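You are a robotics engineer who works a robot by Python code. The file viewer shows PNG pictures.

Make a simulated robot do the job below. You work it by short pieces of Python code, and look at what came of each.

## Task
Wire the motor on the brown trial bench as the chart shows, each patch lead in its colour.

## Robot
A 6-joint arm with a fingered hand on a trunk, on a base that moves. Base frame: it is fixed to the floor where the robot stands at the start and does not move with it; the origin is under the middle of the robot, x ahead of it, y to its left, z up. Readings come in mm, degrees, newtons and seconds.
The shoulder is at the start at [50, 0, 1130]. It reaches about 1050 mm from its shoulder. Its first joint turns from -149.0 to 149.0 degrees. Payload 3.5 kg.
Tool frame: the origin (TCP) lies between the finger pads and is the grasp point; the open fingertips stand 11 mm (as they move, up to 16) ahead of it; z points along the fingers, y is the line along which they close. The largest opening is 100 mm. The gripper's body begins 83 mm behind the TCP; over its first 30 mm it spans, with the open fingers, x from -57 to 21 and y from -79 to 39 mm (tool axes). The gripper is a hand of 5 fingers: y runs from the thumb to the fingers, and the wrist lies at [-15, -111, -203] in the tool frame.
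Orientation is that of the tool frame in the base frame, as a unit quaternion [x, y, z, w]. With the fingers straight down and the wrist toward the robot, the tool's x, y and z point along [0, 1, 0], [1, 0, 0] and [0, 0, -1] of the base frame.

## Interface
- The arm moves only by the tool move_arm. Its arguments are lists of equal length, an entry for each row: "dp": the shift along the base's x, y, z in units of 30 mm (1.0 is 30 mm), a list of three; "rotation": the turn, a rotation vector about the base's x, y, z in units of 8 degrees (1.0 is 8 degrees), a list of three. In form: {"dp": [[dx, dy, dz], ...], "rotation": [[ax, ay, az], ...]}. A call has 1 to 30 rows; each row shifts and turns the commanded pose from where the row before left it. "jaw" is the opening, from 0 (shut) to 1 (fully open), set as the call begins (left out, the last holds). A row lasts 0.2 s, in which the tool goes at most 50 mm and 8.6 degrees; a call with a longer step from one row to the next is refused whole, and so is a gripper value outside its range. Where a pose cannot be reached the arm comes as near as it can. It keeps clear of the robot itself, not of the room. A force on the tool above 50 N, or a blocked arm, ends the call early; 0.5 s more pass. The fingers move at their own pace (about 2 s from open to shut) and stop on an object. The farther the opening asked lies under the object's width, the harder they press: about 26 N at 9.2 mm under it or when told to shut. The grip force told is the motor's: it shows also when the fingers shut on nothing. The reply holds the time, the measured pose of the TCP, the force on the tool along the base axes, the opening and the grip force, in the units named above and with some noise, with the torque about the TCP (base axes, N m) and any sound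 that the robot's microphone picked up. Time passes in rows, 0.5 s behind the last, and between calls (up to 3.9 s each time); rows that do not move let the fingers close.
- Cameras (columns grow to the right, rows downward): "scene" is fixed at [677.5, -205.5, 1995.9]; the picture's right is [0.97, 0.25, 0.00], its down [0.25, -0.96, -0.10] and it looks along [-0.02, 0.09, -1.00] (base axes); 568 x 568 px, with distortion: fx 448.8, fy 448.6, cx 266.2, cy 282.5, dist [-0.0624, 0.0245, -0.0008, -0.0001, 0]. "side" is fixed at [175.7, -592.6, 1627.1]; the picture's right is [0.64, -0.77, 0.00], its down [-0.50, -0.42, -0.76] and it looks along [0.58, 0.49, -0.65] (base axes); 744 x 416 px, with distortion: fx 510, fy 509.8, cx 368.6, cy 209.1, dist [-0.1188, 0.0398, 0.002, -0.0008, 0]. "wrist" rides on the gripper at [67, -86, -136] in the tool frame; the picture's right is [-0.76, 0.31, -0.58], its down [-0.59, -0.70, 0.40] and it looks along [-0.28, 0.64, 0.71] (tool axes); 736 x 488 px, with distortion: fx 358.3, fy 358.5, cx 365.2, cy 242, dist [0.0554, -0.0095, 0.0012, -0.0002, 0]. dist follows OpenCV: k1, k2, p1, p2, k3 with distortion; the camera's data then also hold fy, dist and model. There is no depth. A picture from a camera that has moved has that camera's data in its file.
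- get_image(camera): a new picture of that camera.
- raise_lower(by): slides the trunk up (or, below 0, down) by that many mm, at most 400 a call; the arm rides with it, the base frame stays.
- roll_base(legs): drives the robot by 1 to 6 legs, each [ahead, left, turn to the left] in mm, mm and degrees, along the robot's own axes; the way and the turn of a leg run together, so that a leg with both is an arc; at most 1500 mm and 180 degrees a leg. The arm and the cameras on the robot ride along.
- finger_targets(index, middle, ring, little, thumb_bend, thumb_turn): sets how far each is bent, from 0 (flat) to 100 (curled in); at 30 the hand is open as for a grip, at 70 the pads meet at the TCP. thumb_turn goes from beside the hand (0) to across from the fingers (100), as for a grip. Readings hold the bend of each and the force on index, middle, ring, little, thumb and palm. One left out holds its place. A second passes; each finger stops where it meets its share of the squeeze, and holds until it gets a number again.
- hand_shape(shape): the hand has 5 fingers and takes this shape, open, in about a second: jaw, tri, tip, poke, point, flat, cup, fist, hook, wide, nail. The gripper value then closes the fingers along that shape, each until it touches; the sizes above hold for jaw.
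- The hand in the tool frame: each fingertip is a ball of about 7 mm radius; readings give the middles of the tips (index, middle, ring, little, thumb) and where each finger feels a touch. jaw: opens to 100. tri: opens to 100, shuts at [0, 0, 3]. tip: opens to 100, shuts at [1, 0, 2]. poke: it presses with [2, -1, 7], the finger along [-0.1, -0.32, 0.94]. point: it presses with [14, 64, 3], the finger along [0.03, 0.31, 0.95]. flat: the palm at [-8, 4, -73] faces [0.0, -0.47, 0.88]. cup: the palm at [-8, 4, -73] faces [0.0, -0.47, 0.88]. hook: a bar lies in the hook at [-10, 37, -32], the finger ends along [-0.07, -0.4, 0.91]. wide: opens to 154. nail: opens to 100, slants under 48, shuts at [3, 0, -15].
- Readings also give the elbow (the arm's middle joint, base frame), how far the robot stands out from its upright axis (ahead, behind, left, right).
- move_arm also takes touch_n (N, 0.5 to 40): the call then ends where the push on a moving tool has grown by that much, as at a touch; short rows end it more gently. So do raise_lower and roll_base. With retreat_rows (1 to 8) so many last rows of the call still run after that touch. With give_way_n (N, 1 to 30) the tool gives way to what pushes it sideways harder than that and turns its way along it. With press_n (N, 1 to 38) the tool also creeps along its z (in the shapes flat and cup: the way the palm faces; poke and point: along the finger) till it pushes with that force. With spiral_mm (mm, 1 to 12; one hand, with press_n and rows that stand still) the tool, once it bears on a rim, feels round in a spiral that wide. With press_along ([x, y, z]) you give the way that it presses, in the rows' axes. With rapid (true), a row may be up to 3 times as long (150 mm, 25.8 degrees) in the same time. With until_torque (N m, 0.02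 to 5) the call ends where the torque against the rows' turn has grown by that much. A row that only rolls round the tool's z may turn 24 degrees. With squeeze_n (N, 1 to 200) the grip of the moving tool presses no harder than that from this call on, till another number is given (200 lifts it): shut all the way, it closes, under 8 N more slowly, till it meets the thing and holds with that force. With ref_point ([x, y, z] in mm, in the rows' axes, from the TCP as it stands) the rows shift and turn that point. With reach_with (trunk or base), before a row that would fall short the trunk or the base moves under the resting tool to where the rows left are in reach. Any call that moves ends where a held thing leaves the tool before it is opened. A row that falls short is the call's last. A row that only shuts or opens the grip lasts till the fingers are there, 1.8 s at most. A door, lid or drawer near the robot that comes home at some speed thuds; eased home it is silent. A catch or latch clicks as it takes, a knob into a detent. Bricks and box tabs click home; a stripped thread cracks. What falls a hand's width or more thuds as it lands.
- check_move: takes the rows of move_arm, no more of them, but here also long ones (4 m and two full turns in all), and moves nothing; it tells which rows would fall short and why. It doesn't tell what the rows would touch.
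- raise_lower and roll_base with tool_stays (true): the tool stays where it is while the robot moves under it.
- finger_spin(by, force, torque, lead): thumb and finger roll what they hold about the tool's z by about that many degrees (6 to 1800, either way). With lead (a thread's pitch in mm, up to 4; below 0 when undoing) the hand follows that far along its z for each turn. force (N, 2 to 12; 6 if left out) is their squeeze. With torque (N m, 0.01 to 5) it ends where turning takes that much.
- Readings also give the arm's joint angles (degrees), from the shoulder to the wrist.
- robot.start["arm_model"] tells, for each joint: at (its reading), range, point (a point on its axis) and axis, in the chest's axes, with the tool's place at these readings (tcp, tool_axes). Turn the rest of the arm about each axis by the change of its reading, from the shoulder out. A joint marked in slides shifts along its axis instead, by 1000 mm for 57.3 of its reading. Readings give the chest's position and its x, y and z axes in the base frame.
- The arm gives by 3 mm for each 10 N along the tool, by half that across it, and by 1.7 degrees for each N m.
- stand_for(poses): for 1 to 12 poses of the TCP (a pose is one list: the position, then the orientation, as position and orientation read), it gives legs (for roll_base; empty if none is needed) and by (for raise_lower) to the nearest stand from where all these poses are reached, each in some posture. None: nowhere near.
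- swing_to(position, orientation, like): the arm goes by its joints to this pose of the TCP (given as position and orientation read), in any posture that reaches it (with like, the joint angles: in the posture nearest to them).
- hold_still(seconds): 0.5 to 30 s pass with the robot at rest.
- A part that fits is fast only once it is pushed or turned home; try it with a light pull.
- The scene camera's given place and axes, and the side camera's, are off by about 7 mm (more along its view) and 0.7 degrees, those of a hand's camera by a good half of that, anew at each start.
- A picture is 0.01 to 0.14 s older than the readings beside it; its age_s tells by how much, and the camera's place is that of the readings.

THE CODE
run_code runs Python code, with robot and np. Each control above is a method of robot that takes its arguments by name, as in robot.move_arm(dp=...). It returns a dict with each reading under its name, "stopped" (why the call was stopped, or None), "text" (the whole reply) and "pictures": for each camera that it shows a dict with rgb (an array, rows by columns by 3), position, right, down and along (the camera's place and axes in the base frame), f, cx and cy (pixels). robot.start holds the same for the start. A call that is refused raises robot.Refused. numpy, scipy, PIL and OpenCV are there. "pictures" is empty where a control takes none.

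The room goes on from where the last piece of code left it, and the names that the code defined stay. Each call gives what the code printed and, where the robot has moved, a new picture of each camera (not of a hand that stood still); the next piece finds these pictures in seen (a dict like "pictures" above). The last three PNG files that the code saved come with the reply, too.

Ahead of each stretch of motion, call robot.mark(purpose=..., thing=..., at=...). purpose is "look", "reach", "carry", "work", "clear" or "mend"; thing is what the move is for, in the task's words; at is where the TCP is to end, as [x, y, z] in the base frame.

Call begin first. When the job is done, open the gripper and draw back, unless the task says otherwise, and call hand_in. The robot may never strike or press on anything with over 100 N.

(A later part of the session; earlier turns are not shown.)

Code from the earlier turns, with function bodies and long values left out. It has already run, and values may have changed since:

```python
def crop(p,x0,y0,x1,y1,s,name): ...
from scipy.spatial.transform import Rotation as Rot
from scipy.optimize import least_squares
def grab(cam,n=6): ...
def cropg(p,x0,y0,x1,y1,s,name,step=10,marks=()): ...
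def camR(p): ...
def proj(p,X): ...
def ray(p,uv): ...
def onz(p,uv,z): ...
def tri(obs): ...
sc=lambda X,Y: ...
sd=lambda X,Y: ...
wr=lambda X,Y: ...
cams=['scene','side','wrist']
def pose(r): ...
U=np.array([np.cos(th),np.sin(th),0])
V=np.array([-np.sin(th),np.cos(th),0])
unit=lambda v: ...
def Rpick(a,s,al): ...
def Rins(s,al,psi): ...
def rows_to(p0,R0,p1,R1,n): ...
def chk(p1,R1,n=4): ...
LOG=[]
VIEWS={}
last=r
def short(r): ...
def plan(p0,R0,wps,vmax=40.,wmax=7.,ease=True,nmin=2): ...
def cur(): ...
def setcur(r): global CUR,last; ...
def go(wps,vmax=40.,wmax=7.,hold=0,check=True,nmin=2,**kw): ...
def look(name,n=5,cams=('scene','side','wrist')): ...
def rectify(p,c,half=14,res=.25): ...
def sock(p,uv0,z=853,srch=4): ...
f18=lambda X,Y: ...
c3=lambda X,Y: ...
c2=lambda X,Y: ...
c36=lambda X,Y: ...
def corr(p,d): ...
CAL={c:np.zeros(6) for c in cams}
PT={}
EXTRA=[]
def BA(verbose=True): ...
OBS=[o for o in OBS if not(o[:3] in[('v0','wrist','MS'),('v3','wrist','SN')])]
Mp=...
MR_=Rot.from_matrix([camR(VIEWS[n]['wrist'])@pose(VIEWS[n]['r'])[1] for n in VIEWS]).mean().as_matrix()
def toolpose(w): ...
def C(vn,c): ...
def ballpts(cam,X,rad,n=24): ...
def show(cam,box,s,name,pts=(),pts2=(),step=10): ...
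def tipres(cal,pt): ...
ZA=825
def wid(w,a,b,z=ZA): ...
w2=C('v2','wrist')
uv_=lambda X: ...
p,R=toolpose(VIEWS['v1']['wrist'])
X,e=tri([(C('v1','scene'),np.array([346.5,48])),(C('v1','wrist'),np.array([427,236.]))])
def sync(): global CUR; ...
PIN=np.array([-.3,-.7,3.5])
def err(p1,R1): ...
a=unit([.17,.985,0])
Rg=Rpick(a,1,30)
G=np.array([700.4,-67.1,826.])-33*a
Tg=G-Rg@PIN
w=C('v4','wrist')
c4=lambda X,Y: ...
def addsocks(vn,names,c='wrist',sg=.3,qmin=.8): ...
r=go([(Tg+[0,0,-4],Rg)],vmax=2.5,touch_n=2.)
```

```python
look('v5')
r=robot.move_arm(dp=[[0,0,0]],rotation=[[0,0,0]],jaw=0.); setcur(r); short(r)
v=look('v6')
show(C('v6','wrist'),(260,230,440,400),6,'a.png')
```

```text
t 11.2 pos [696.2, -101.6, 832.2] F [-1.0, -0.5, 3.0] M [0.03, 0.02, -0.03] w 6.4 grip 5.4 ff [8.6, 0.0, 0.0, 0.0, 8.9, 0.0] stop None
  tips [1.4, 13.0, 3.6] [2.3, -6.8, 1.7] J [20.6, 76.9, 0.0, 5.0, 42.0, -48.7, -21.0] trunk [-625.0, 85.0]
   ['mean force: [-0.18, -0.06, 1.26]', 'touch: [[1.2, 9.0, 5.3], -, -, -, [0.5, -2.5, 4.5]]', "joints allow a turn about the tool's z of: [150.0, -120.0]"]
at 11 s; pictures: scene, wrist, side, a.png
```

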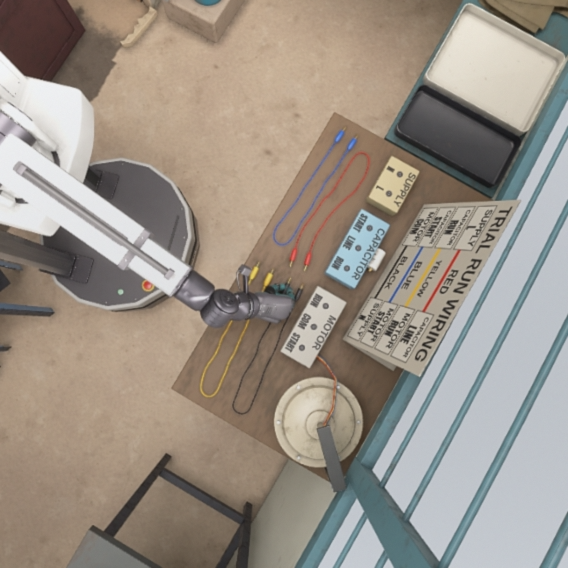

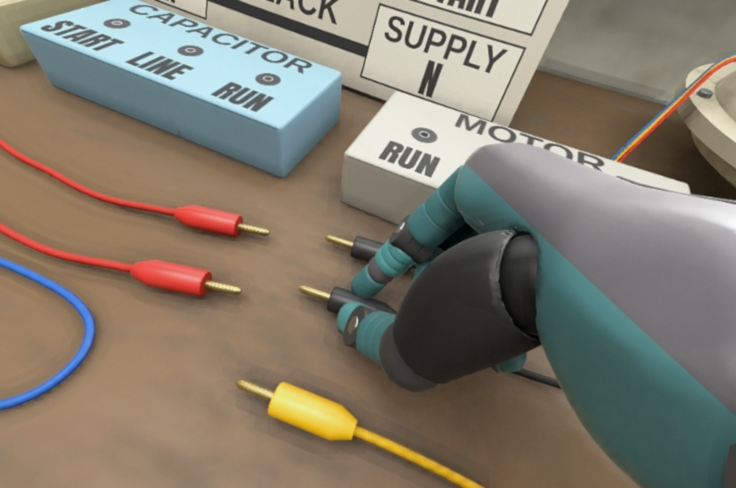

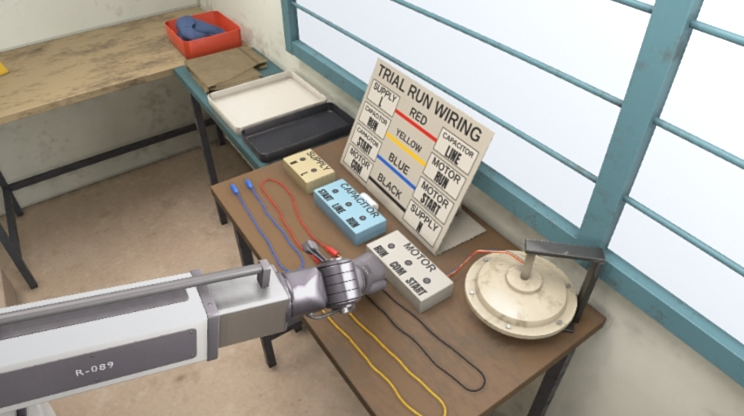

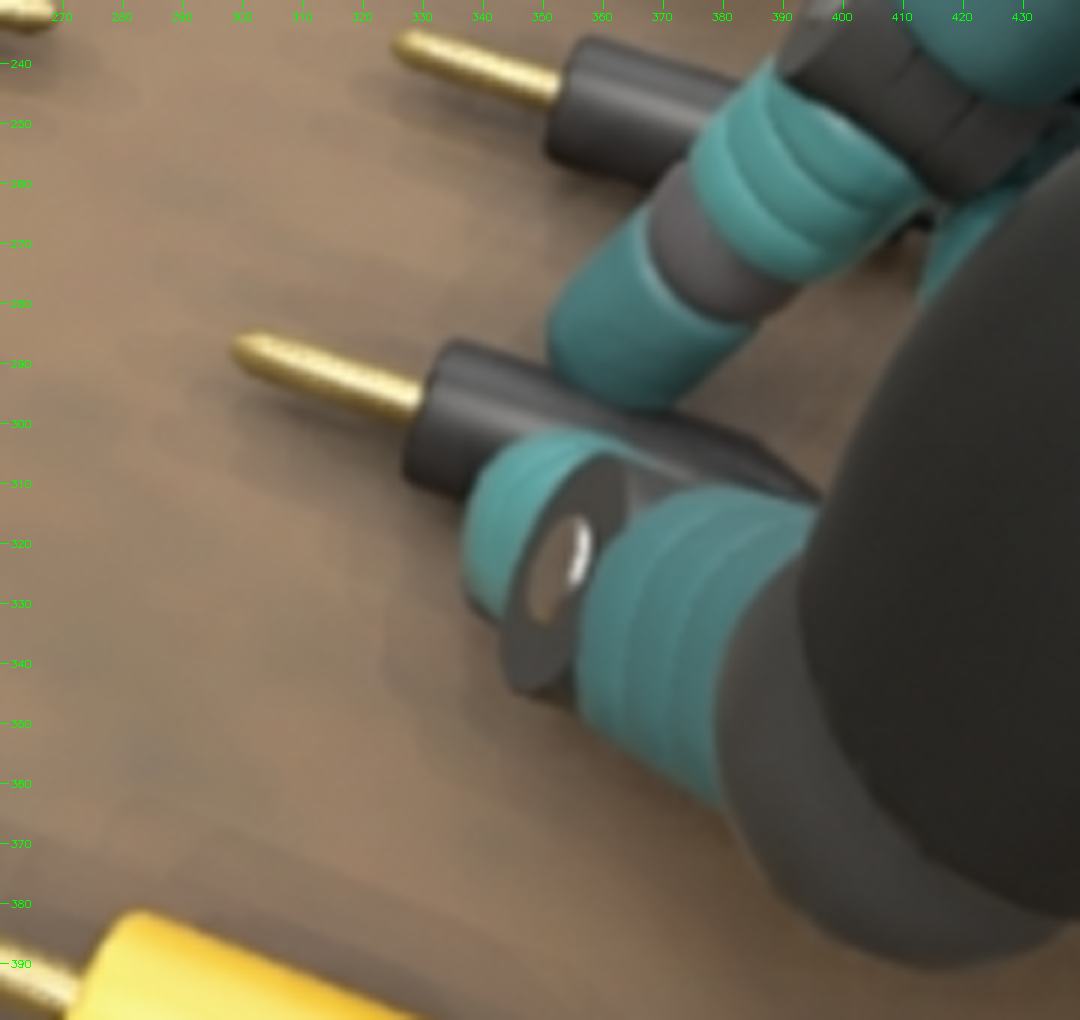

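```python
def setcur(r):
    global CUR,last
    last=r; LOG.append(r); p1,R1=pose(r)
    p2,R2=toolpose(robot.get_image(camera='wrist')['pictures']['wrist'])
    CUR=((p1+p2)/2,Rot.from_matrix([R1,R2]).mean().as_matrix())
setcur(last)
robot.mark(purpose='mend',thing='black patch lead, first plug',at=list(CUR[0]+[3,0,-2]))
p,R=CUR
r=robot.move_arm(dp=[list(R[:,1]*1.5/30)]*2+[[0,0,0]],rotation=[[0,0,0]]*3,jaw=0.15); setcur(r); short(r)
r=go([(CUR[0]+[0,0,-5],R)],vmax=1.2,touch_n=3.)
v=look('v7')
show(C('v7','wrist'),(260,230,440,400),6,'a.png')
```

```text
t 12.3 pos [698.4, -101.2, 832.5] F [0.0, 0.9, -0.1] M [0.01, 0.01, -0.02] w 22.2 grip 0.0 ff [0.0, 0.0, 0.1, 0.0, 0.0, 0.0] stop None
  tips [1.5, 17.5, 3.2] [1.1, -11.8, 1.9] J [20.5, 77.0, 0.0, 5.2, 41.9, -48.7, -21.0] trunk [-625.0, 85.0]
   ["joints allow a turn about the tool's z of: [150.0, -120.0]"]
t 13.8 pos [699.8, -100.4, 833.0] F [-0.2, -1.5, 2.9] M [0.01, -0.03, -0.02] w 21.1 grip 11.4 ff [10.9, 0.0, 0.0, 0.0, 10.5, 0.0] stop stopped in row 4: the force on the tool changed by as much as was asked; the commanded pose now lies on the row's line, as far along as the tool got
  tips [1.3, 11.8, 2.5] [2.0, -5.4, 0.2] J [20.5, 77.0, 0.0, 5.2, 41.9, -48.7, -20.9] trunk [-625.0, 85.0]
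   ['touch: [[-0.4, 8.7, 4.1], -, -, -, [0.0, -0.8, 2.9]]', "joints allow a turn about the tool's z of: [150.0, -120.0]", "stopped in row 4: the force on the tool changed by as much as was asked; the commanded pose now lies on the row's line, as far along as the tool got"]
at 14 s; pictures: scene, wrist, side, a.png
```

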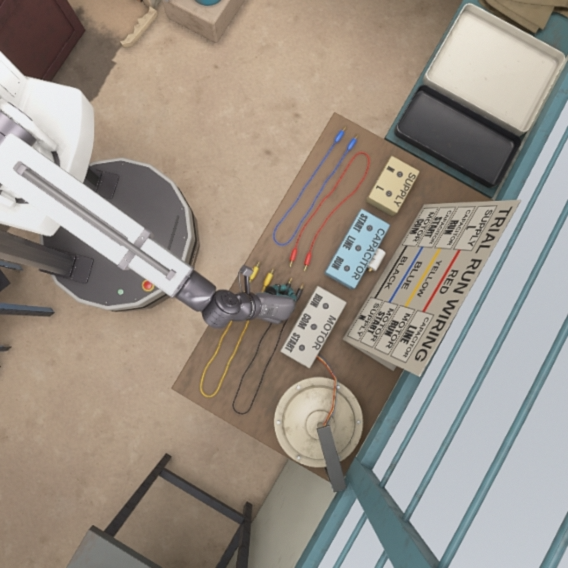

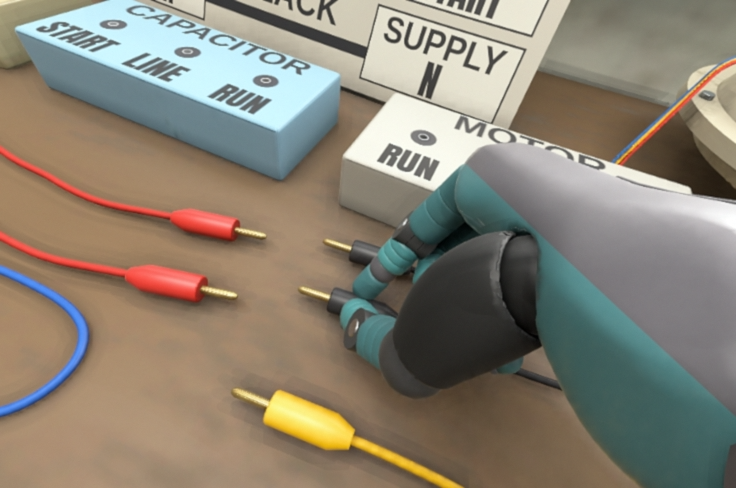

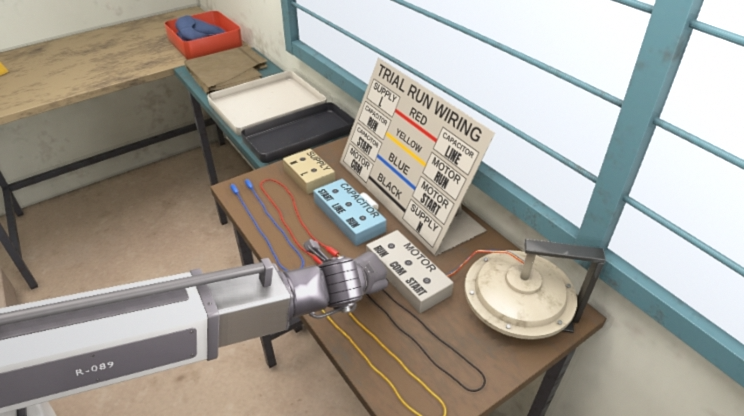

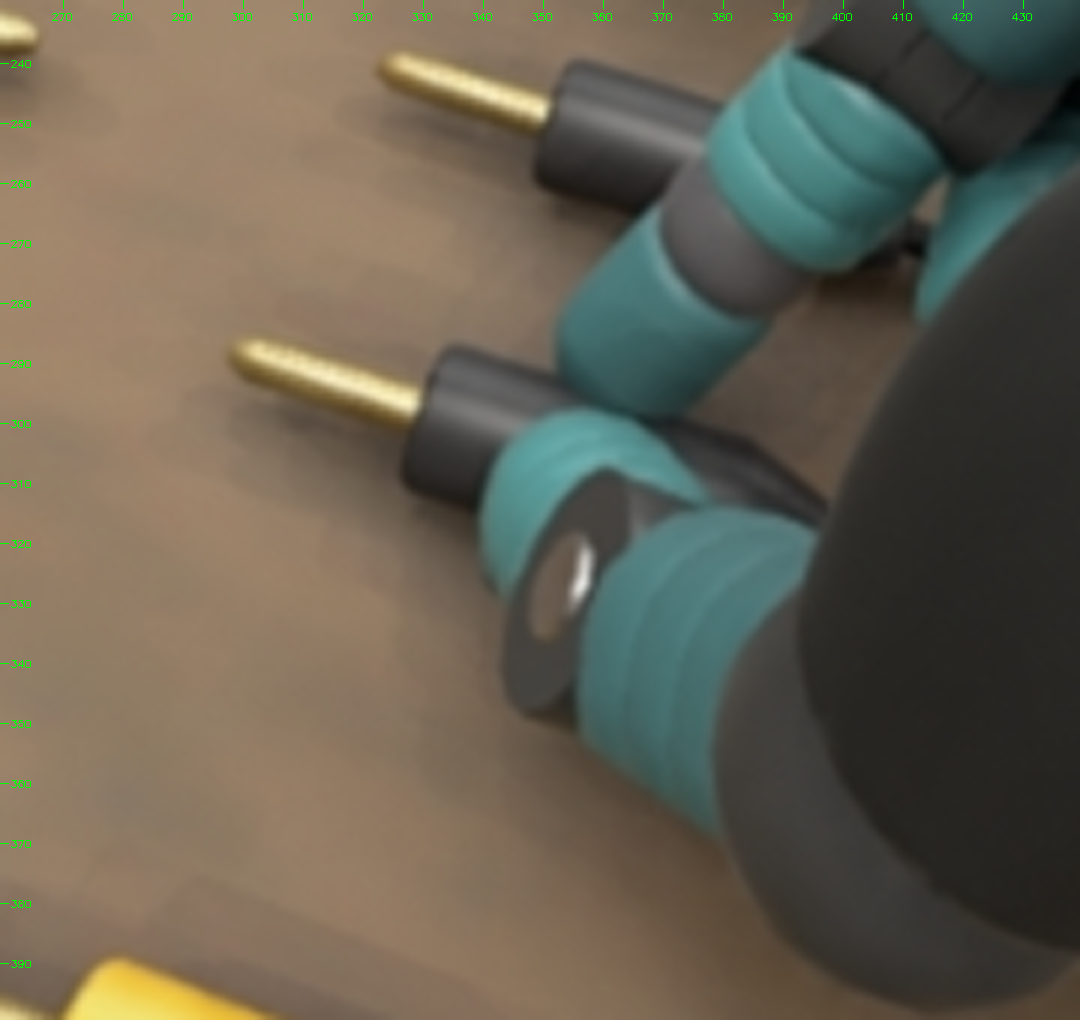

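```python
for q in LOG[-4:]:
    print([ (k,q.get(k)) for k in('clock','position','gripper_width','finger_force','bend','fingertips','finger forces','touch')]); print()
print(LOG[-2]['text'])
cropg(seen['wrist'],260,230,440,400,6,'a.png')
```

```text
[('clock', 11.2), ('position', [696.2, -101.6, 832.2]), ('gripper_width', 6.4), ('finger_force', 5.4), ('bend', [66.0, 93.0, 97.0, 100.0, 70.0, 100.0]), ('fingertips', [[1.4, 13.0, 3.6], [-8.5, -12.7, -35.9], [-22.7, -17.5, -46.4], [-31.4, -16.5, -56.4], [2.3, -6.8, 1.7]]), ('finger forces', [8.6, 0.0, 0.0, 0.0, 8.9, 0.0]), ('touch', [[1.2, 9.0, 5.3], None, None, None, [0.5, -2.5, 4.5]])]

[('clock', 11.2), ('position', [696.2, -101.6, 832.2]), ('gripper_width', 6.4), ('finger_force', 5.4), ('bend', [66.0, 93.0, 97.0, 100.0, 70.0, 100.0]), ('fingertips', [[1.4, 13.0, 3.6], [-8.5, -12.7, -35.9], [-22.7, -17.5, -46.4], [-31.4, -16.5, -56.4], [2.3, -6.8, 1.7]]), ('finger forces', [8.6, 0.0, 0.0, 0.0, 8.9, 0.0]), ('touch', [[1.2, 9.0, 5.3], None, None, None, [0.5, -2.5, 4.5]])]

[('clock', 12.3), ('position', [698.4, -101.2, 832.5]), ('gripper_width', 22.2), ('finger_force', 0.0), ('bend', [63.0, 93.0, 96.0, 99.0, 65.0, 100.0]), ('fingertips', [[1.5, 17.5, 3.2], [-9.1, -12.6, -34.5], [-22.9, -18.4, -44.9], [-31.6, -16.4, -55.1], [1.1, -11.8, 1.9]]), ('finger forces', [0.0, 0.0, 0.1, 0.0, 0.0, 0.0]), ('touch', None)]

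[('clock', 13.8), ('position', [699.8, -100.4, 833.0]), ('gripper_width', 21.1), ('finger_force', 11.4), ('bend', [68.0, 94.0, 96.0, 99.0, 66.0, 100.0]), ('fingertips', [[1.3, 11.8, 2.5], [-9.2, -13.2, -36.7], [-22.9, -18.4, -44.9], [-32.1, -16.7, -54.3], [2.0, -5.4, 0.2]]), ('finger forces', [10.9, 0.0, 0.0, 0.0, 10.5, 0.0]), ('touch', [[-0.4, 8.7, 4.1], None, None, None, [0.0, -0.8, 2.9]])]

clock: 12.3
position: [698.4, -101.2, 832.5]
orientation: [0.739, 0.622, 0.196, -0.166]
ft_force: [0.0, 0.9, -0.1]
moment: [0.01, 0.01, -0.02]
gripper_width: 22.2
finger_force: 0.0
shape: tip
bend: [63.0, 93.0, 96.0, 99.0, 65.0, 100.0]
finger forces: [0.0, 0.0, 0.1, 0.0, 0.0, 0.0]
fingertips: [[1.5, 17.5, 3.2], [-9.1, -12.6, -34.5], [-22.9, -18.4, -44.9], [-31.6, -16.4, -55.1], [1.1, -11.8, 1.9]]
joint angles: [20.5, 77.0, 0.0, 5.2, 41.9, -48.7, -21.0]
elbow: [478.5, -159.0, 1023.8]
joints allow a turn about the tool's z of: [150.0, -120.0]
trunk travel left (down, up): [-625.0, 85.0]
robot x, y, heading: [2.5, -0.3, 0.1]
stands out: [735.0, 310.0, 310.0, 310.0]
chest position: [-0.9, 0.2, 1130.2]
chest axes: [[1.0, 0.0, 0.0006], [0.0, 1.0, -0.0003], [-0.0006, 0.0003, 1.0]]
at 14 s; pictures: a.png
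```

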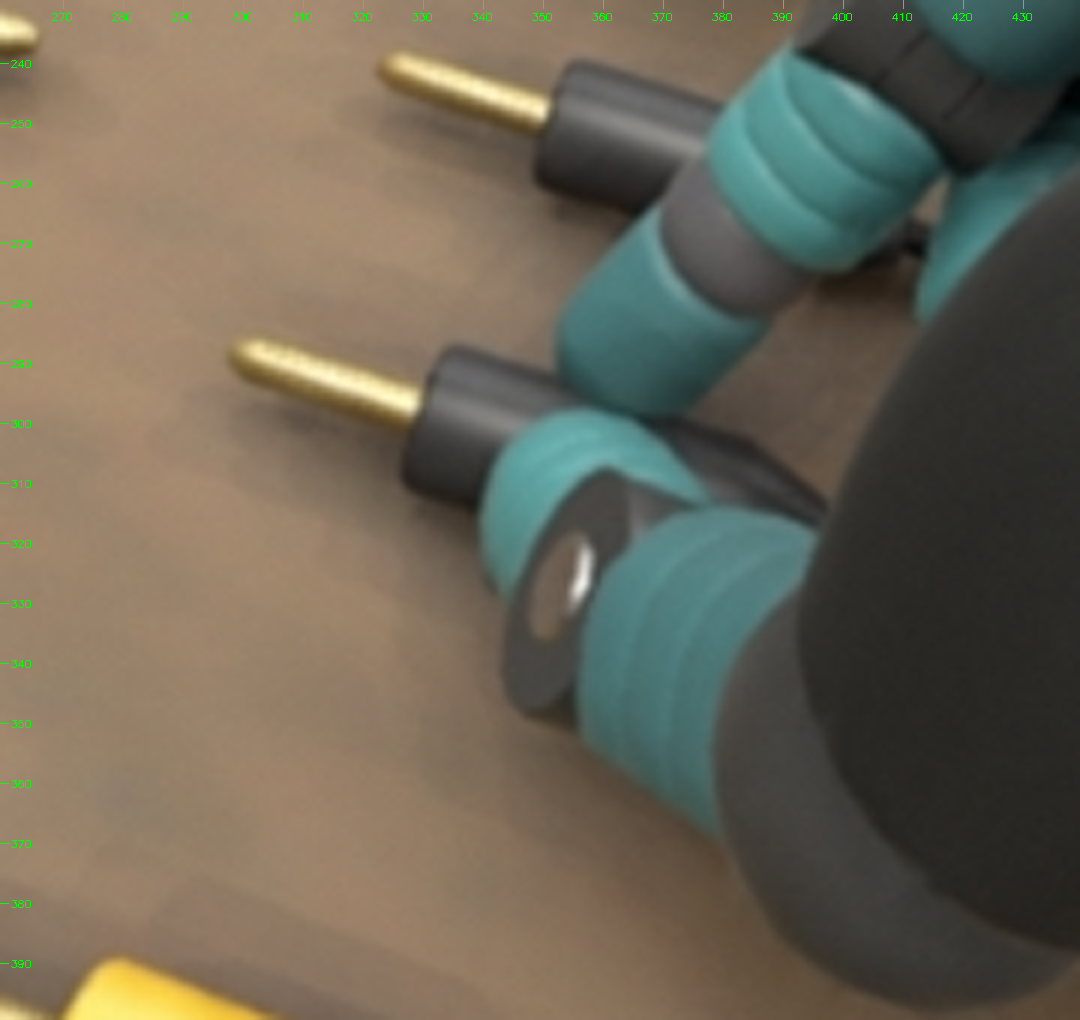

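```python
robot.mark(purpose='mend',thing='black patch lead, first plug',at=list(CUR[0]+[3,0,-3]))
p,R=CUR
r=robot.move_arm(dp=[list(R[:,1]*1.2/30)]*3+[[0,0,0]],rotation=[[0,0,0]]*4,jaw=0.30); setcur(r); short(r)
if r['finger forces'][0]<2:
    r=go([(CUR[0]+[0,0,-7],R)],vmax=1.5,touch_n=6.)
v=look('v8')
show(C('v8','wrist'),(260,230,440,400),6,'a.png')
```

```text
t 15.1 pos [702.9, -101.6, 832.0] F [0.5, 0.2, 0.0] M [-0.04, -0.03, 0.0] w 26.6 grip 0.0 ff [0.1, 0.1, 0.0, 0.0, 0.0, 0.0] stop None
  tips [1.9, 14.9, 2.9] [1.3, -10.1, -0.5] J [20.4, 77.0, 0.0, 5.4, 41.8, -48.7, -20.8] trunk [-625.0, 85.0]
   ["joints allow a turn about the tool's z of: [150.0, -120.0]"]
t 16.6 pos [702.4, -101.5, 832.0] F [1.2, 0.0, 3.3] M [0.0, 0.05, 0.0] w 30.8 grip 0.1 ff [0.1, 0.1, 0.0, 0.0, 3.0, 0.0] stop stopped in row 5: the force on the tool changed by as much as was asked; the commanded pose now lies on the row's line, as far along as the tool got
  tips [-0.2, 20.6, 3.9] [1.2, -23.1, 2.8] J [20.5, 77.0, 0.0, 5.5, 41.8, -48.8, -20.8] trunk [-625.0, 85.0]
   ['touch: [-, -, -, -, [-5.4, -22.5, 13.0]]', "joints allow a turn about the tool's z of: [150.0, -130.0]", "stopped in row 5: the force on the tool changed by as much as was asked; the commanded pose now lies on the row's line, as far along as the tool got"]
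at 17 s; pictures: scene, wrist, side, a.png
```

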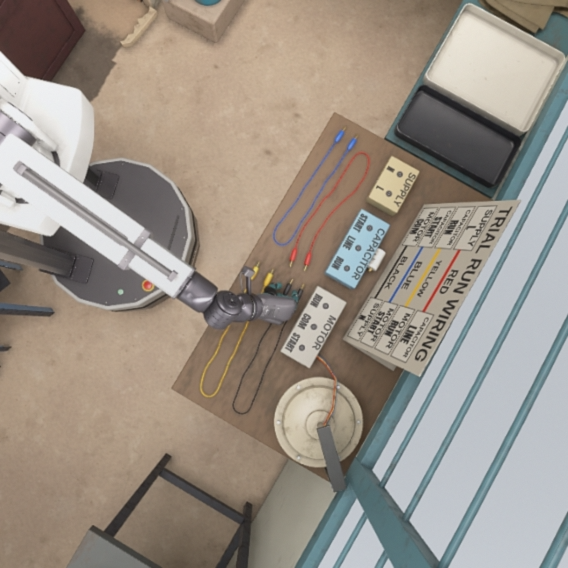

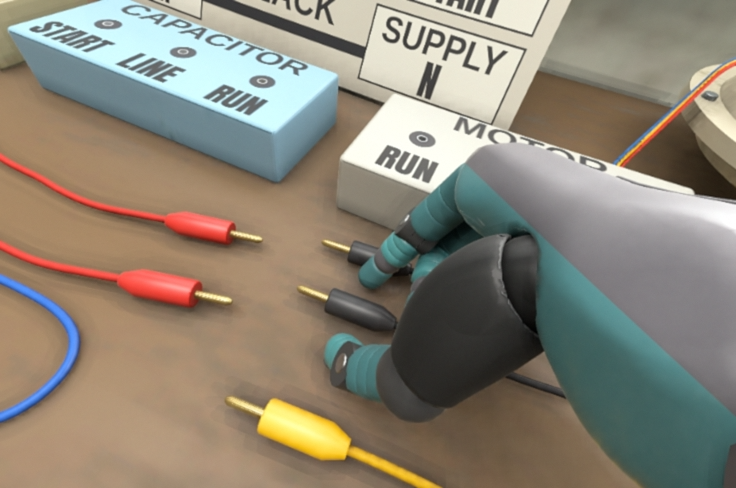

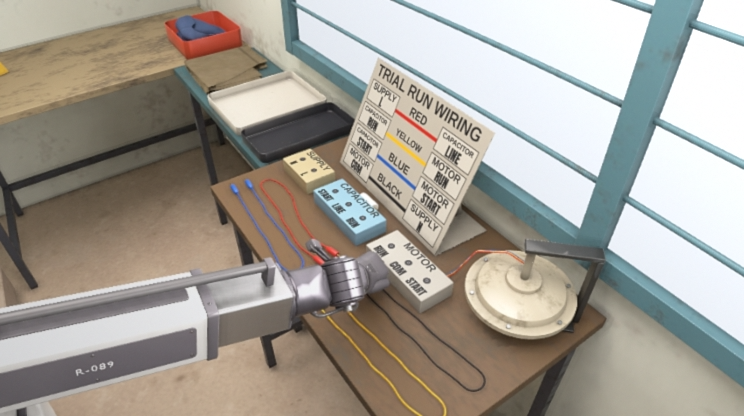

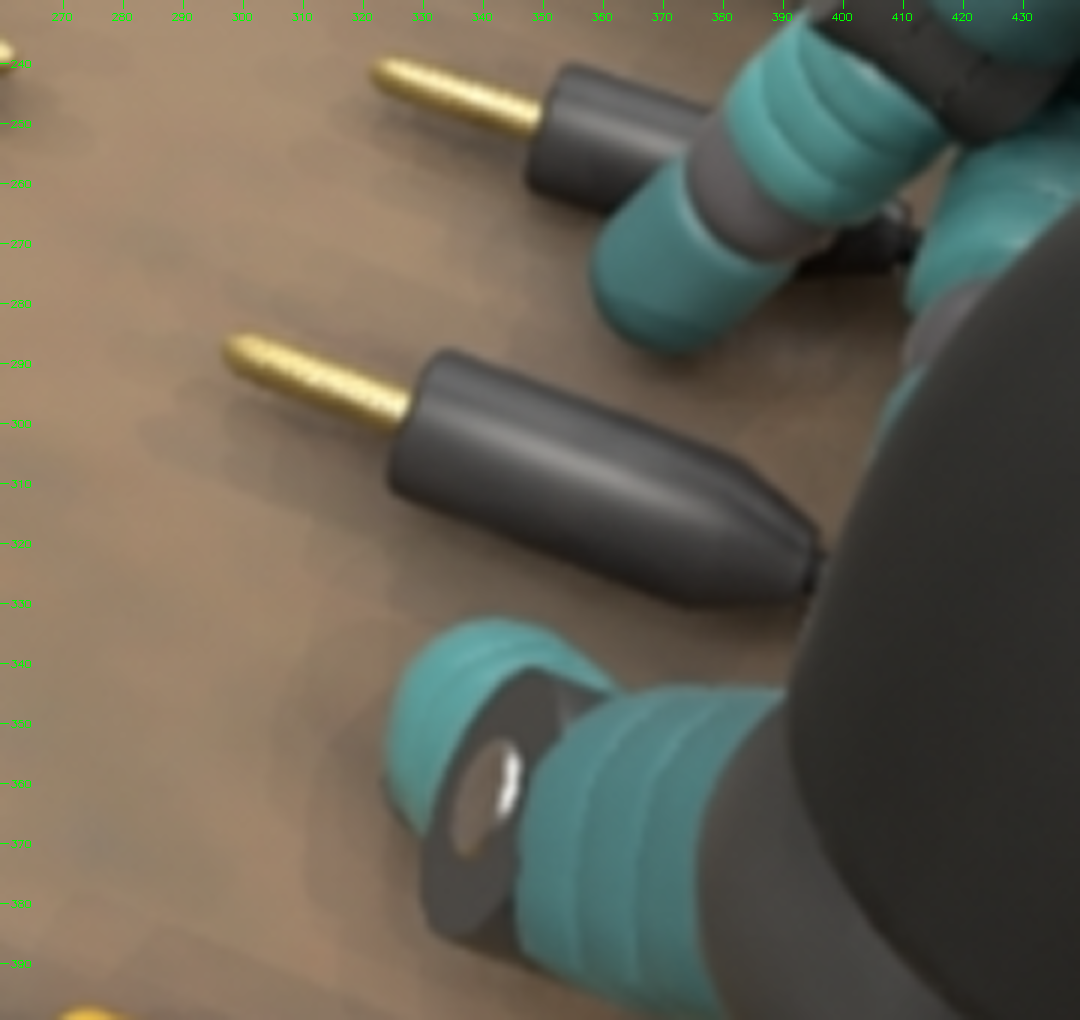

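```python
c6=lambda X,Y:np.array([X/6+260-.5,Y/6+230-.5])
def toolcam():
    w=dict(VIEWS['v3']['wrist']); w['position']=Mp.copy(); w['right'],w['down'],w['along']=MR_; return corr(w,CAL['wrist'])
def ony(cam,uv,y):
    d=ray(cam,uv); return cam['position']+d*(y-cam['position'][1])/d[1]
TC=toolcam()
for vn,y,pts in(('v6',3.25,[(230,347),(422,403)]),('v7',3.9,[(227,352),(420,406)]),('v8',3,[(222,346),(408,410),(820,572)])):
    p,R=pose(VIEWS[vn]['r'])
    for q in pts:
        X=ony(TC,c6(*q),y); W=onz(C(vn,'wrist'),c6(*q),824.7)
        print(vn,'tool',X,'world z',(p+R@X)[2],'| on bench:',W,R.T@(W-p))
```

```text
v6 tool [25.    3.25 25.36] world z 822.5872283879893 | on bench: [705.66 -68.29 824.7 ] [26.18  3.62 23.6 ]
v6 tool [10.98  3.25 15.53] world z 824.1601395371687 | on bench: [703.69 -85.   824.7 ] [11.6   4.55 15.26]
v7 tool [24.49  3.9  27.47] world z 821.3190325613492 | on bench: [707.91 -69.09 824.7 ] [23.86  2.67 23.21]
v7 tool [10.44  3.9  17.17] world z 823.2786683466514 | on bench: [706.15 -85.76 824.7 ] [ 9.34  3.78 14.9 ]
v8 tool [25.6   3.   25.51] world z 822.5515880583533 | on bench: [711.05 -68.79 824.7 ] [25.65  2.93 23.07]
v8 tool [11.22  3.   17.26] world z 822.5831852445425 | on bench: [708.22 -84.99 824.7 ] [11.36  2.92 14.9 ]
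v8 tool [-21.59   3.     1.7 ] world z 819.802738660406 | on bench: [ 700.51 -119.97  824.7 ] [-19.7    1.32  -2.86]
at 17 s; pictures: none, as the robot has not moved
```

```python
p,R=CUR
a=unit([.19,.98,0]); Q=Rot.from_rotvec(a*5,degrees=True).as_matrix()
R2=Q@Rpick(a,1,30); ct=np.array([-5.4,-22.5,13.0])
p2=p+R@ct-R2@ct+R[:,1]*1.5+[0,0,-1.2]
r=go([(p2,R2)],nmin=3); print(r['touch'])
if r['ft_force'][2]<14:
    r=robot.move_arm(dp=[[0,0,-1/30]]*2+[[0,0,0]]*6,rotation=[[0,0,0]]*8,jaw=0.); setcur(r); short(r)
v=look('v9')
show(C('v9','wrist'),(260,230,440,400),6,'a.png')
```

```text
t 17.7 pos [705.4, -102.8, 832.2] F [0.4, 0.1, 13.8] M [-0.05, -0.24, -0.03] w 30.8 grip 0.0 ff [12.4, 0.1, 0.0, 0.1, 1.0, 0.1] stop None
  tips [1.0, 19.5, 3.6] [-2.5, -26.0, 4.6] J [20.2, 77.9, 0.0, 6.1, 38.0, -51.7, -15.0] trunk [-625.0, 85.0]
   ['touch: [[-4.3, 23.8, 9.5], -, -, -, [-7.2, -27.1, 11.9]]', "joints allow a turn about the tool's z of: [140.0, -120.0]"]
[[-4.3, 23.8, 9.5], None, None, None, [-7.2, -27.1, 11.9]]
t 19.8 pos [705.4, -104.6, 831.7] F [2.5, -1.3, 16.4] M [-0.07, -0.34, -0.03] w 11.3 grip 25.8 ff [20.2, 0.1, 0.0, 0.0, 3.7, 0.0] stop None
  tips [1.2, 17.0, 3.9] [1.5, -6.2, 2.8] J [20.2, 77.9, 0.0, 6.2, 38.0, -51.8, -15.0] trunk [-625.0, 85.0]
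   ['mean force: [1.89, -0.69, 17.45]', 'touch: [[-3.4, 18.9, 8.2], -, -, -, [-0.3, -0.7, 4.6]]', "joints allow a turn about the tool's z of: [140.0, -120.0]"]
at 20 s; pictures: scene, wrist, side, a.png
```

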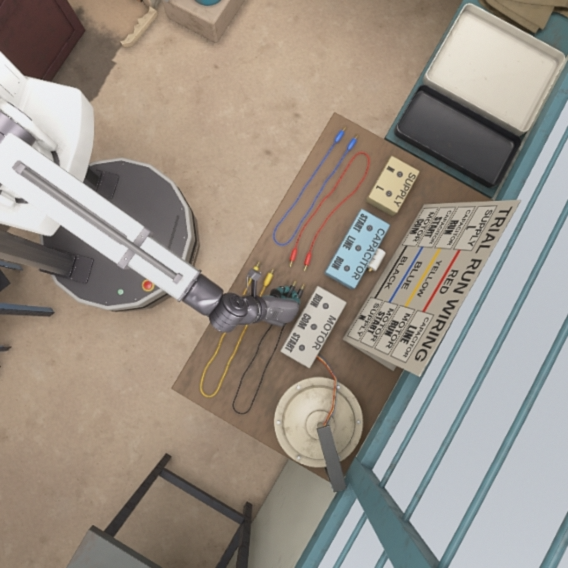

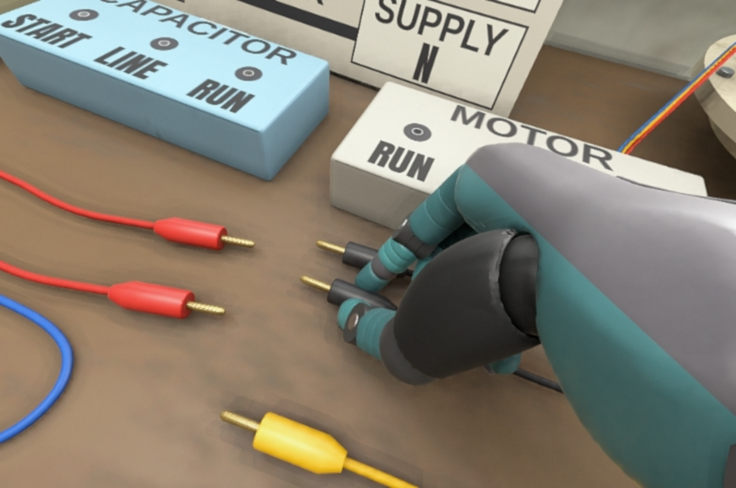

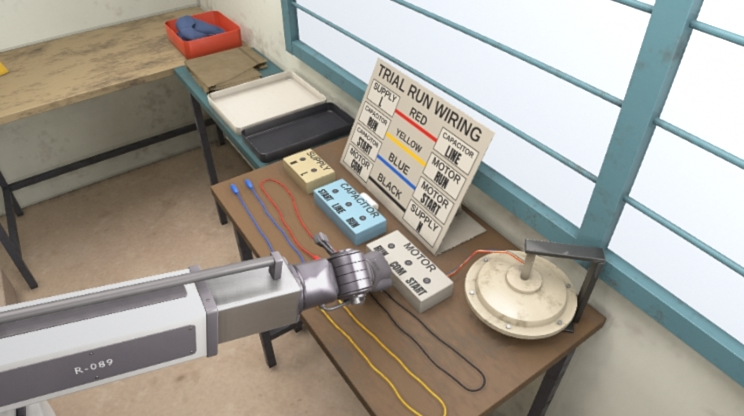

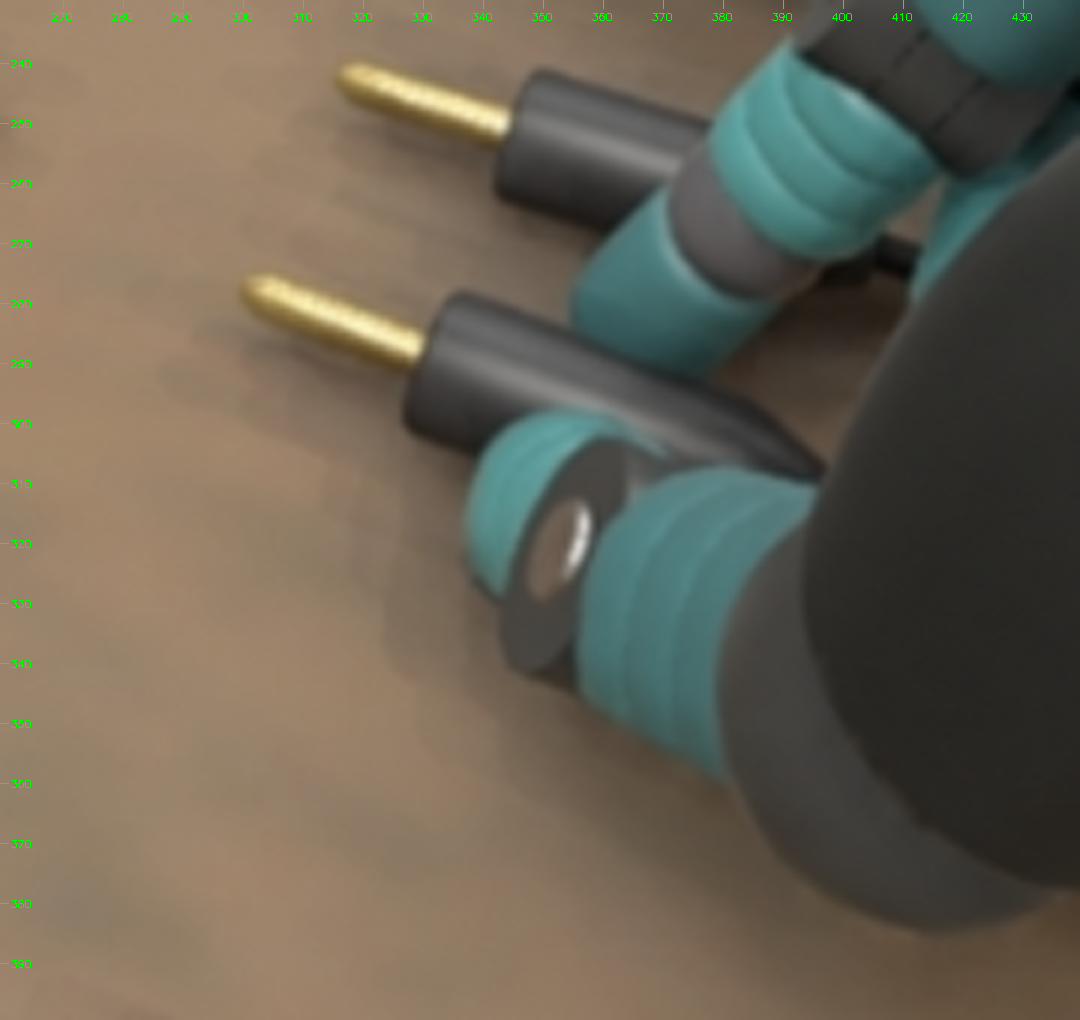

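```python
robot.mark(purpose='carry',thing='black patch lead, first plug to MOTOR COM',at=[790,-177,878])
r=robot.move_arm(dp=[[0,0,2/30],[0,0,3/30],[0,0,4/30],[0,0,8/30],[0,0,14/30],[0,0,14/30]],rotation=[[0,0,0]]*6); setcur(r); short(r)
v=look('v10')
show(C('v10','wrist'),(260,230,440,400),6,'a.png')
```

```text
t 21.6 pos [705.8, -103.4, 869.7] F [0.7, 0.5, -0.1] M [0.01, 0.0, 0.0] w 10.3 grip 11.7 ff [8.9, 0.0, 0.0, 0.0, 8.9, 0.1] stop None
  tips [0.6, 16.2, 2.9] [1.9, -5.7, 2.0] J [20.1, 81.8, 0.0, 5.8, 35.8, -55.2, -11.7] trunk [-625.0, 85.0]
   ['touch: [[0.2, 11.9, 3.7], -, -, -, [0.6, -0.2, 4.2]]', "joints allow a turn about the tool's z of: [130.0, -60.0]"]
at 22 s; pictures: scene, wrist, side, a.png
```

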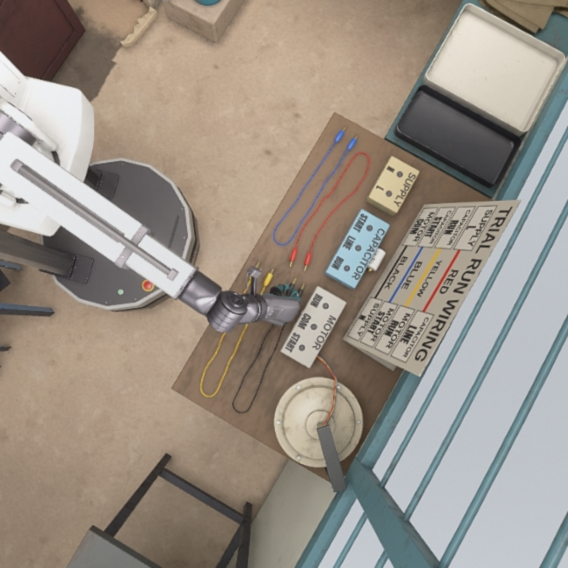

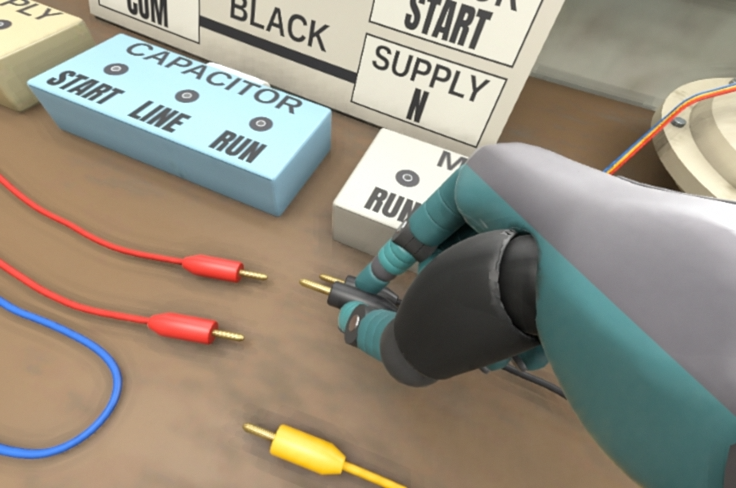

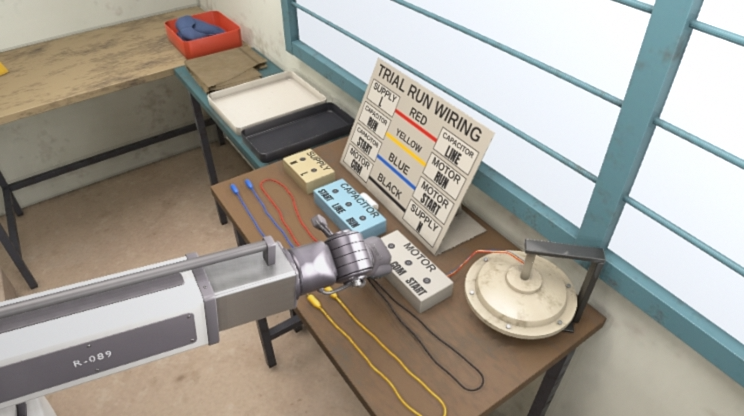

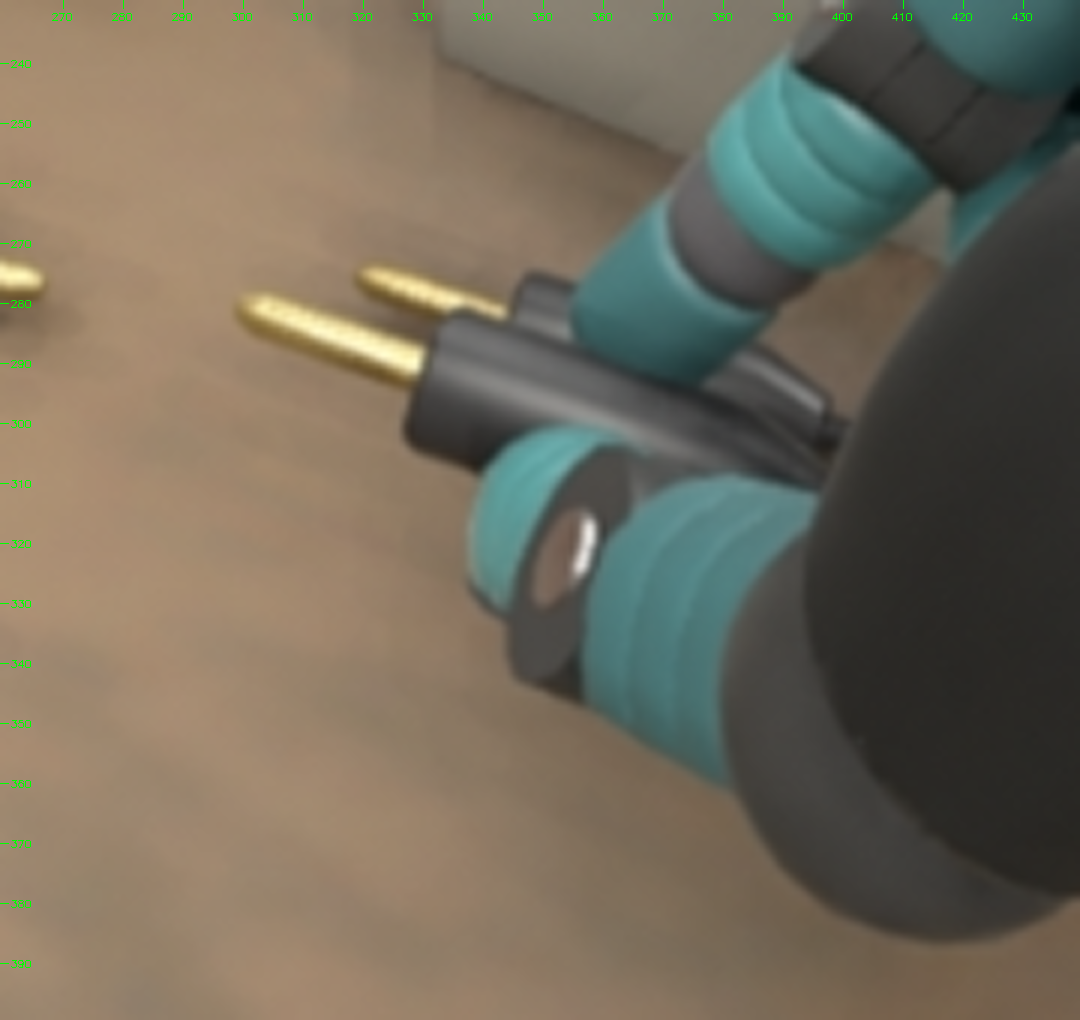

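```python
def tp(vn):
    p1,R1=pose(VIEWS[vn]['r']); p2,R2=toolpose(VIEWS[vn]['wrist']); return (p1+p2)/2,Rot.from_matrix([R1,R2]).mean().as_matrix()
def wcam(vn,d=None,cal=None):
    p,R=tp(vn)
    if d is None: d=DV.get(vn,np.zeros(6))
    p=p+d[:3]; R=Rot.from_rotvec(d[3:],degrees=True).as_matrix()@R
    w=dict(VIEWS[vn]['wrist']); w['position']=p+R@Mp; w['right'],w['down'],w['along']=MR_@R.T
    return corr(w,CAL['wrist'] if cal is None else cal)
DV={}
def tpc(vn):
    p,R=tp(vn); d=DV.get(vn,np.zeros(6)); return p+d[:3],Rot.from_rotvec(d[3:],degrees=True).as_matrix()@R
def C(vn,c): return wcam(vn) if c=='wrist' else corr(VIEWS[vn][c],CAL[c])
SOCK=['SN','SL','CS','CL','CR','MR','MC','MS']
ZPRI={'k1tip':824.7,'k2tip':824.7,'r1tip':824.7,'r2tip':824.7,'y2tip':824.7,'b1tip':824.7,'b2tip':824.7}
def BA(verbose=True):
    names=sorted({o[2] for o in OBS if sum(1 for q in OBS if q[2]==o[2])>1})
    for n in names:
        if n not in PT: PT[n]=tri([(C(o[0],o[1]),o[3]) for o in OBS if o[2]==n])[0]
    ob=[o for o in OBS if o[2] in names]; vs=sorted({o[0] for o in ob if o[1]=='wrist'})
    grp={}
    for i,o in enumerate(ob): grp.setdefault((o[0],o[1]),[]).append(i)
    idx=np.array([names.index(o[2]) for o in ob]); UV=np.array([o[3] for o in ob]); SG=np.array([o[4] for o in ob])[:,None]
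    base={vn:tp(vn) for vn in vs}; n0=18+3*len(names)
    x0=np.r_[np.concatenate([CAL[c] for c in cams]),np.concatenate([PT[n] for n in names]),np.concatenate([DV.get(v,np.zeros(6)) for v in vs])]
    def res(x,split=False):
        cal={c:x[6*i:6*i+6] for i,c in enumerate(cams)}; X=x[18:n0].reshape(-1,3); pt=dict(zip(names,X)); D=x[n0:].reshape(-1,6)
        E=np.zeros((len(ob),2))
        for (vn,c),ii in grp.items():
            if c=='wrist':
                p,R=base[vn]; d=D[vs.index(vn)]; R=Rot.from_rotvec(d[3:],degrees=True).as_matrix()@R
                w=dict(VIEWS[vn]['wrist']); w['position']=p+d[:3]+R@Mp; w['right'],w['down'],w['along']=MR_@R.T
            else: w=VIEWS[vn][c]
            E[ii]=proj(corr(w,cal[c]),X[idx[ii]])-UV[ii]
        if split: return E
        out=[(E/SG).ravel(),(D/np.array([.3,.3,.3,.12,.12,.12])).ravel()]
        for c in cams: out.append(cal[c]/(np.array([5,5,8,.6,.6,.6])*(.55 if c=='wrist' else 1)))
        zs=np.array([pt[k][2] for k in SOCK]); out.append((zs-zs.mean())/.1)
        out.append(np.array([(pt[k][2]-z)/1.2 for k,z in ZPRI.items() if k in pt]))
        for fn in EXTRA: out.append(fn(cal,pt))
        return np.concatenate(out)
    s=least_squares(res,x0,loss='soft_l1',f_scale=2,x_scale='jac',max_nfev=15)
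    for i,c in enumerate(cams): CAL[c]=s.x[6*i:6*i+6]
    for i,n in enumerate(names): PT[n]=s.x[18+3*i:21+3*i]
    for i,v in enumerate(vs): DV[v]=s.x[n0+6*i:n0+6*i+6]
    sd_=np.sqrt(np.diag(np.linalg.inv(s.jac.T@s.jac)))
    if verbose:
        for i,c in enumerate(cams): print(c,CAL[c],sd_[6*i:6*i+6])
        for i,n in enumerate(names):
            if n in SOCK or 'tip' in n: print(n,PT[n],sd_[18+3*i:21+3*i])
        for o,e in zip(ob,res(s.x,True)):
            if np.abs(e).max()>2.5*o[4]: print('big',o[:3],e)
        print({v:DV[v] for v in vs[-4:]})
    print('rms',np.sqrt(np.mean(s.fun**2)))
for vn in('v5','v8','v9','v10'): addsocks(vn,['CS','CL','CR','MR'])
OBS+= [('v9','wrist','k2tip',c6(335,74),.5),('v8','wrist','k2tip',c6(370,70),.5),('v10','wrist','k2tip',c6(354,276),.5)]
BA()
TC=toolcam()
p,R=tpc('v9')
for q in[(241,287),(424,353)]:
    W=onz(C('v9','wrist'),c6(*q),824.7); print('v9',R.T@(W-p))
for q in[(235,305),(424,367)]: print('v10',ony(TC,c6(*q),5.85))
cropg(VIEWS['v10']['scene'],265,260,315,305,18,'a.png')
```

```text
CS pred [115.2   20.33] d [1.53 0.77] 0.95
CL pred [189.16  47.62] d [1.32 0.85] 0.96
CR pred [266.94  76.03] d [1.38 1.  ] 0.96
MR pred [423.85 131.29] d [1.3  1.73] 0.94
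CS pred [107.18  24.07] d [ 0.61 -0.29] 0.95
CL pred [182.48  51.97] d [ 0.31 -0.15] 0.96
CR pred [261.74  81.04] d [0.2  0.07] 0.96
MR pred [421.78 137.71] d [-0.09  0.87] 0.94
CS pred [83.06 12.63] d [0.61 1.69] 0.95
CL pred [163.45  41.45] d [0.47 1.73] 0.96
CR pred [247.68  71.33] d [0.52 1.85] 0.96
MR pred [416.29 128.91] d [0.64 2.71] 0.95
CS pred [113.35  68.36] d [2.33 0.31] 0.94
CL pred [184.62  95.16] d [2.   0.39] 0.96
CR pred [258.77 122.78] d [1.78 0.61] 0.96
MR pred [405.88 176.16] d [1.18 1.49] 0.96
scene [ 1.63 -2.05  9.51  0.17  0.15 -0.05] [3.31 3.66 1.68 0.19 0.17 0.11]
side [-1.09 -3.07  2.63  0.08  0.17  0.11] [3.26 2.64 2.14 0.14 0.17 0.09]
wrist [-0.16  2.16  3.05  0.3  -0.05 -0.08] [0.53 0.46 0.73 0.1  0.12 0.1 ]
CL [852.4   44.08 858.12] [0.61 0.49 0.62]
CR [836.43 -13.87 858.12] [0.57 0.46 0.61]
CS [868.49 102.07 858.1 ] [0.65 0.53 0.61]
MC [ 791.16 -177.96  858.1 ] [0.66 0.59 0.62]
MR [ 807.08 -120.25  858.11] [0.58 0.44 0.61]
MS [ 775.03 -236.12  858.11] [0.75 0.64 0.62]
SL [896.49 203.4  858.12] [0.78 0.57 0.62]
SN [912.54 261.3  858.11] [0.88 0.6  0.62]
b1tip [746.87 365.9  825.68] [1.07 0.89 1.1 ]
b2tip [784.12 353.32 825.38] [1.15 0.88 1.06]
k1tip [700.42 -67.61 824.51] [0.57 0.43 0.75]
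k2tip [741.21 -74.29 825.27] [0.62 0.41 0.71]
r1tip [696.9  -42.27 825.47] [0.54 0.44 0.69]
r2tip [736.16 -43.25 824.84] [0.66 0.48 0.78]
y1tip [614.65 -50.25 824.23] [1.54 1.83 3.34]
y2tip [655.68 -55.71 824.31] [0.55 0.52 1.12]
big ('v3', 'wrist', 'k2tip') [ 0.49 -1.5 ]
big ('v4', 'wrist', 'k2tip') [ 1.09 -1.42]
big ('v9', 'wrist', 'k2tip') [-0.51  1.6 ]
{'v4': array([-0.03, -0.85, -0.58, -0.03,  0.17,  0.12]), 'v5': array([ 0.1 ,  0.28,  0.04,  0.04, -0.02, -0.01]), 'v8': array([-0.27, -0.38, -0.14,  0.01,  0.01, -0.04]), 'v9': array([ 0.21,  0.19,  0.25,  0.01, -0.08, -0.17])}
rms 0.6213888646230378
v9 [27.08  7.48 23.53]
v9 [12.71  7.23 15.24]
v10 [26.74  5.85 23.72]
v10 [12.34  5.85 14.8 ]
at 22 s; pictures: a.png
```

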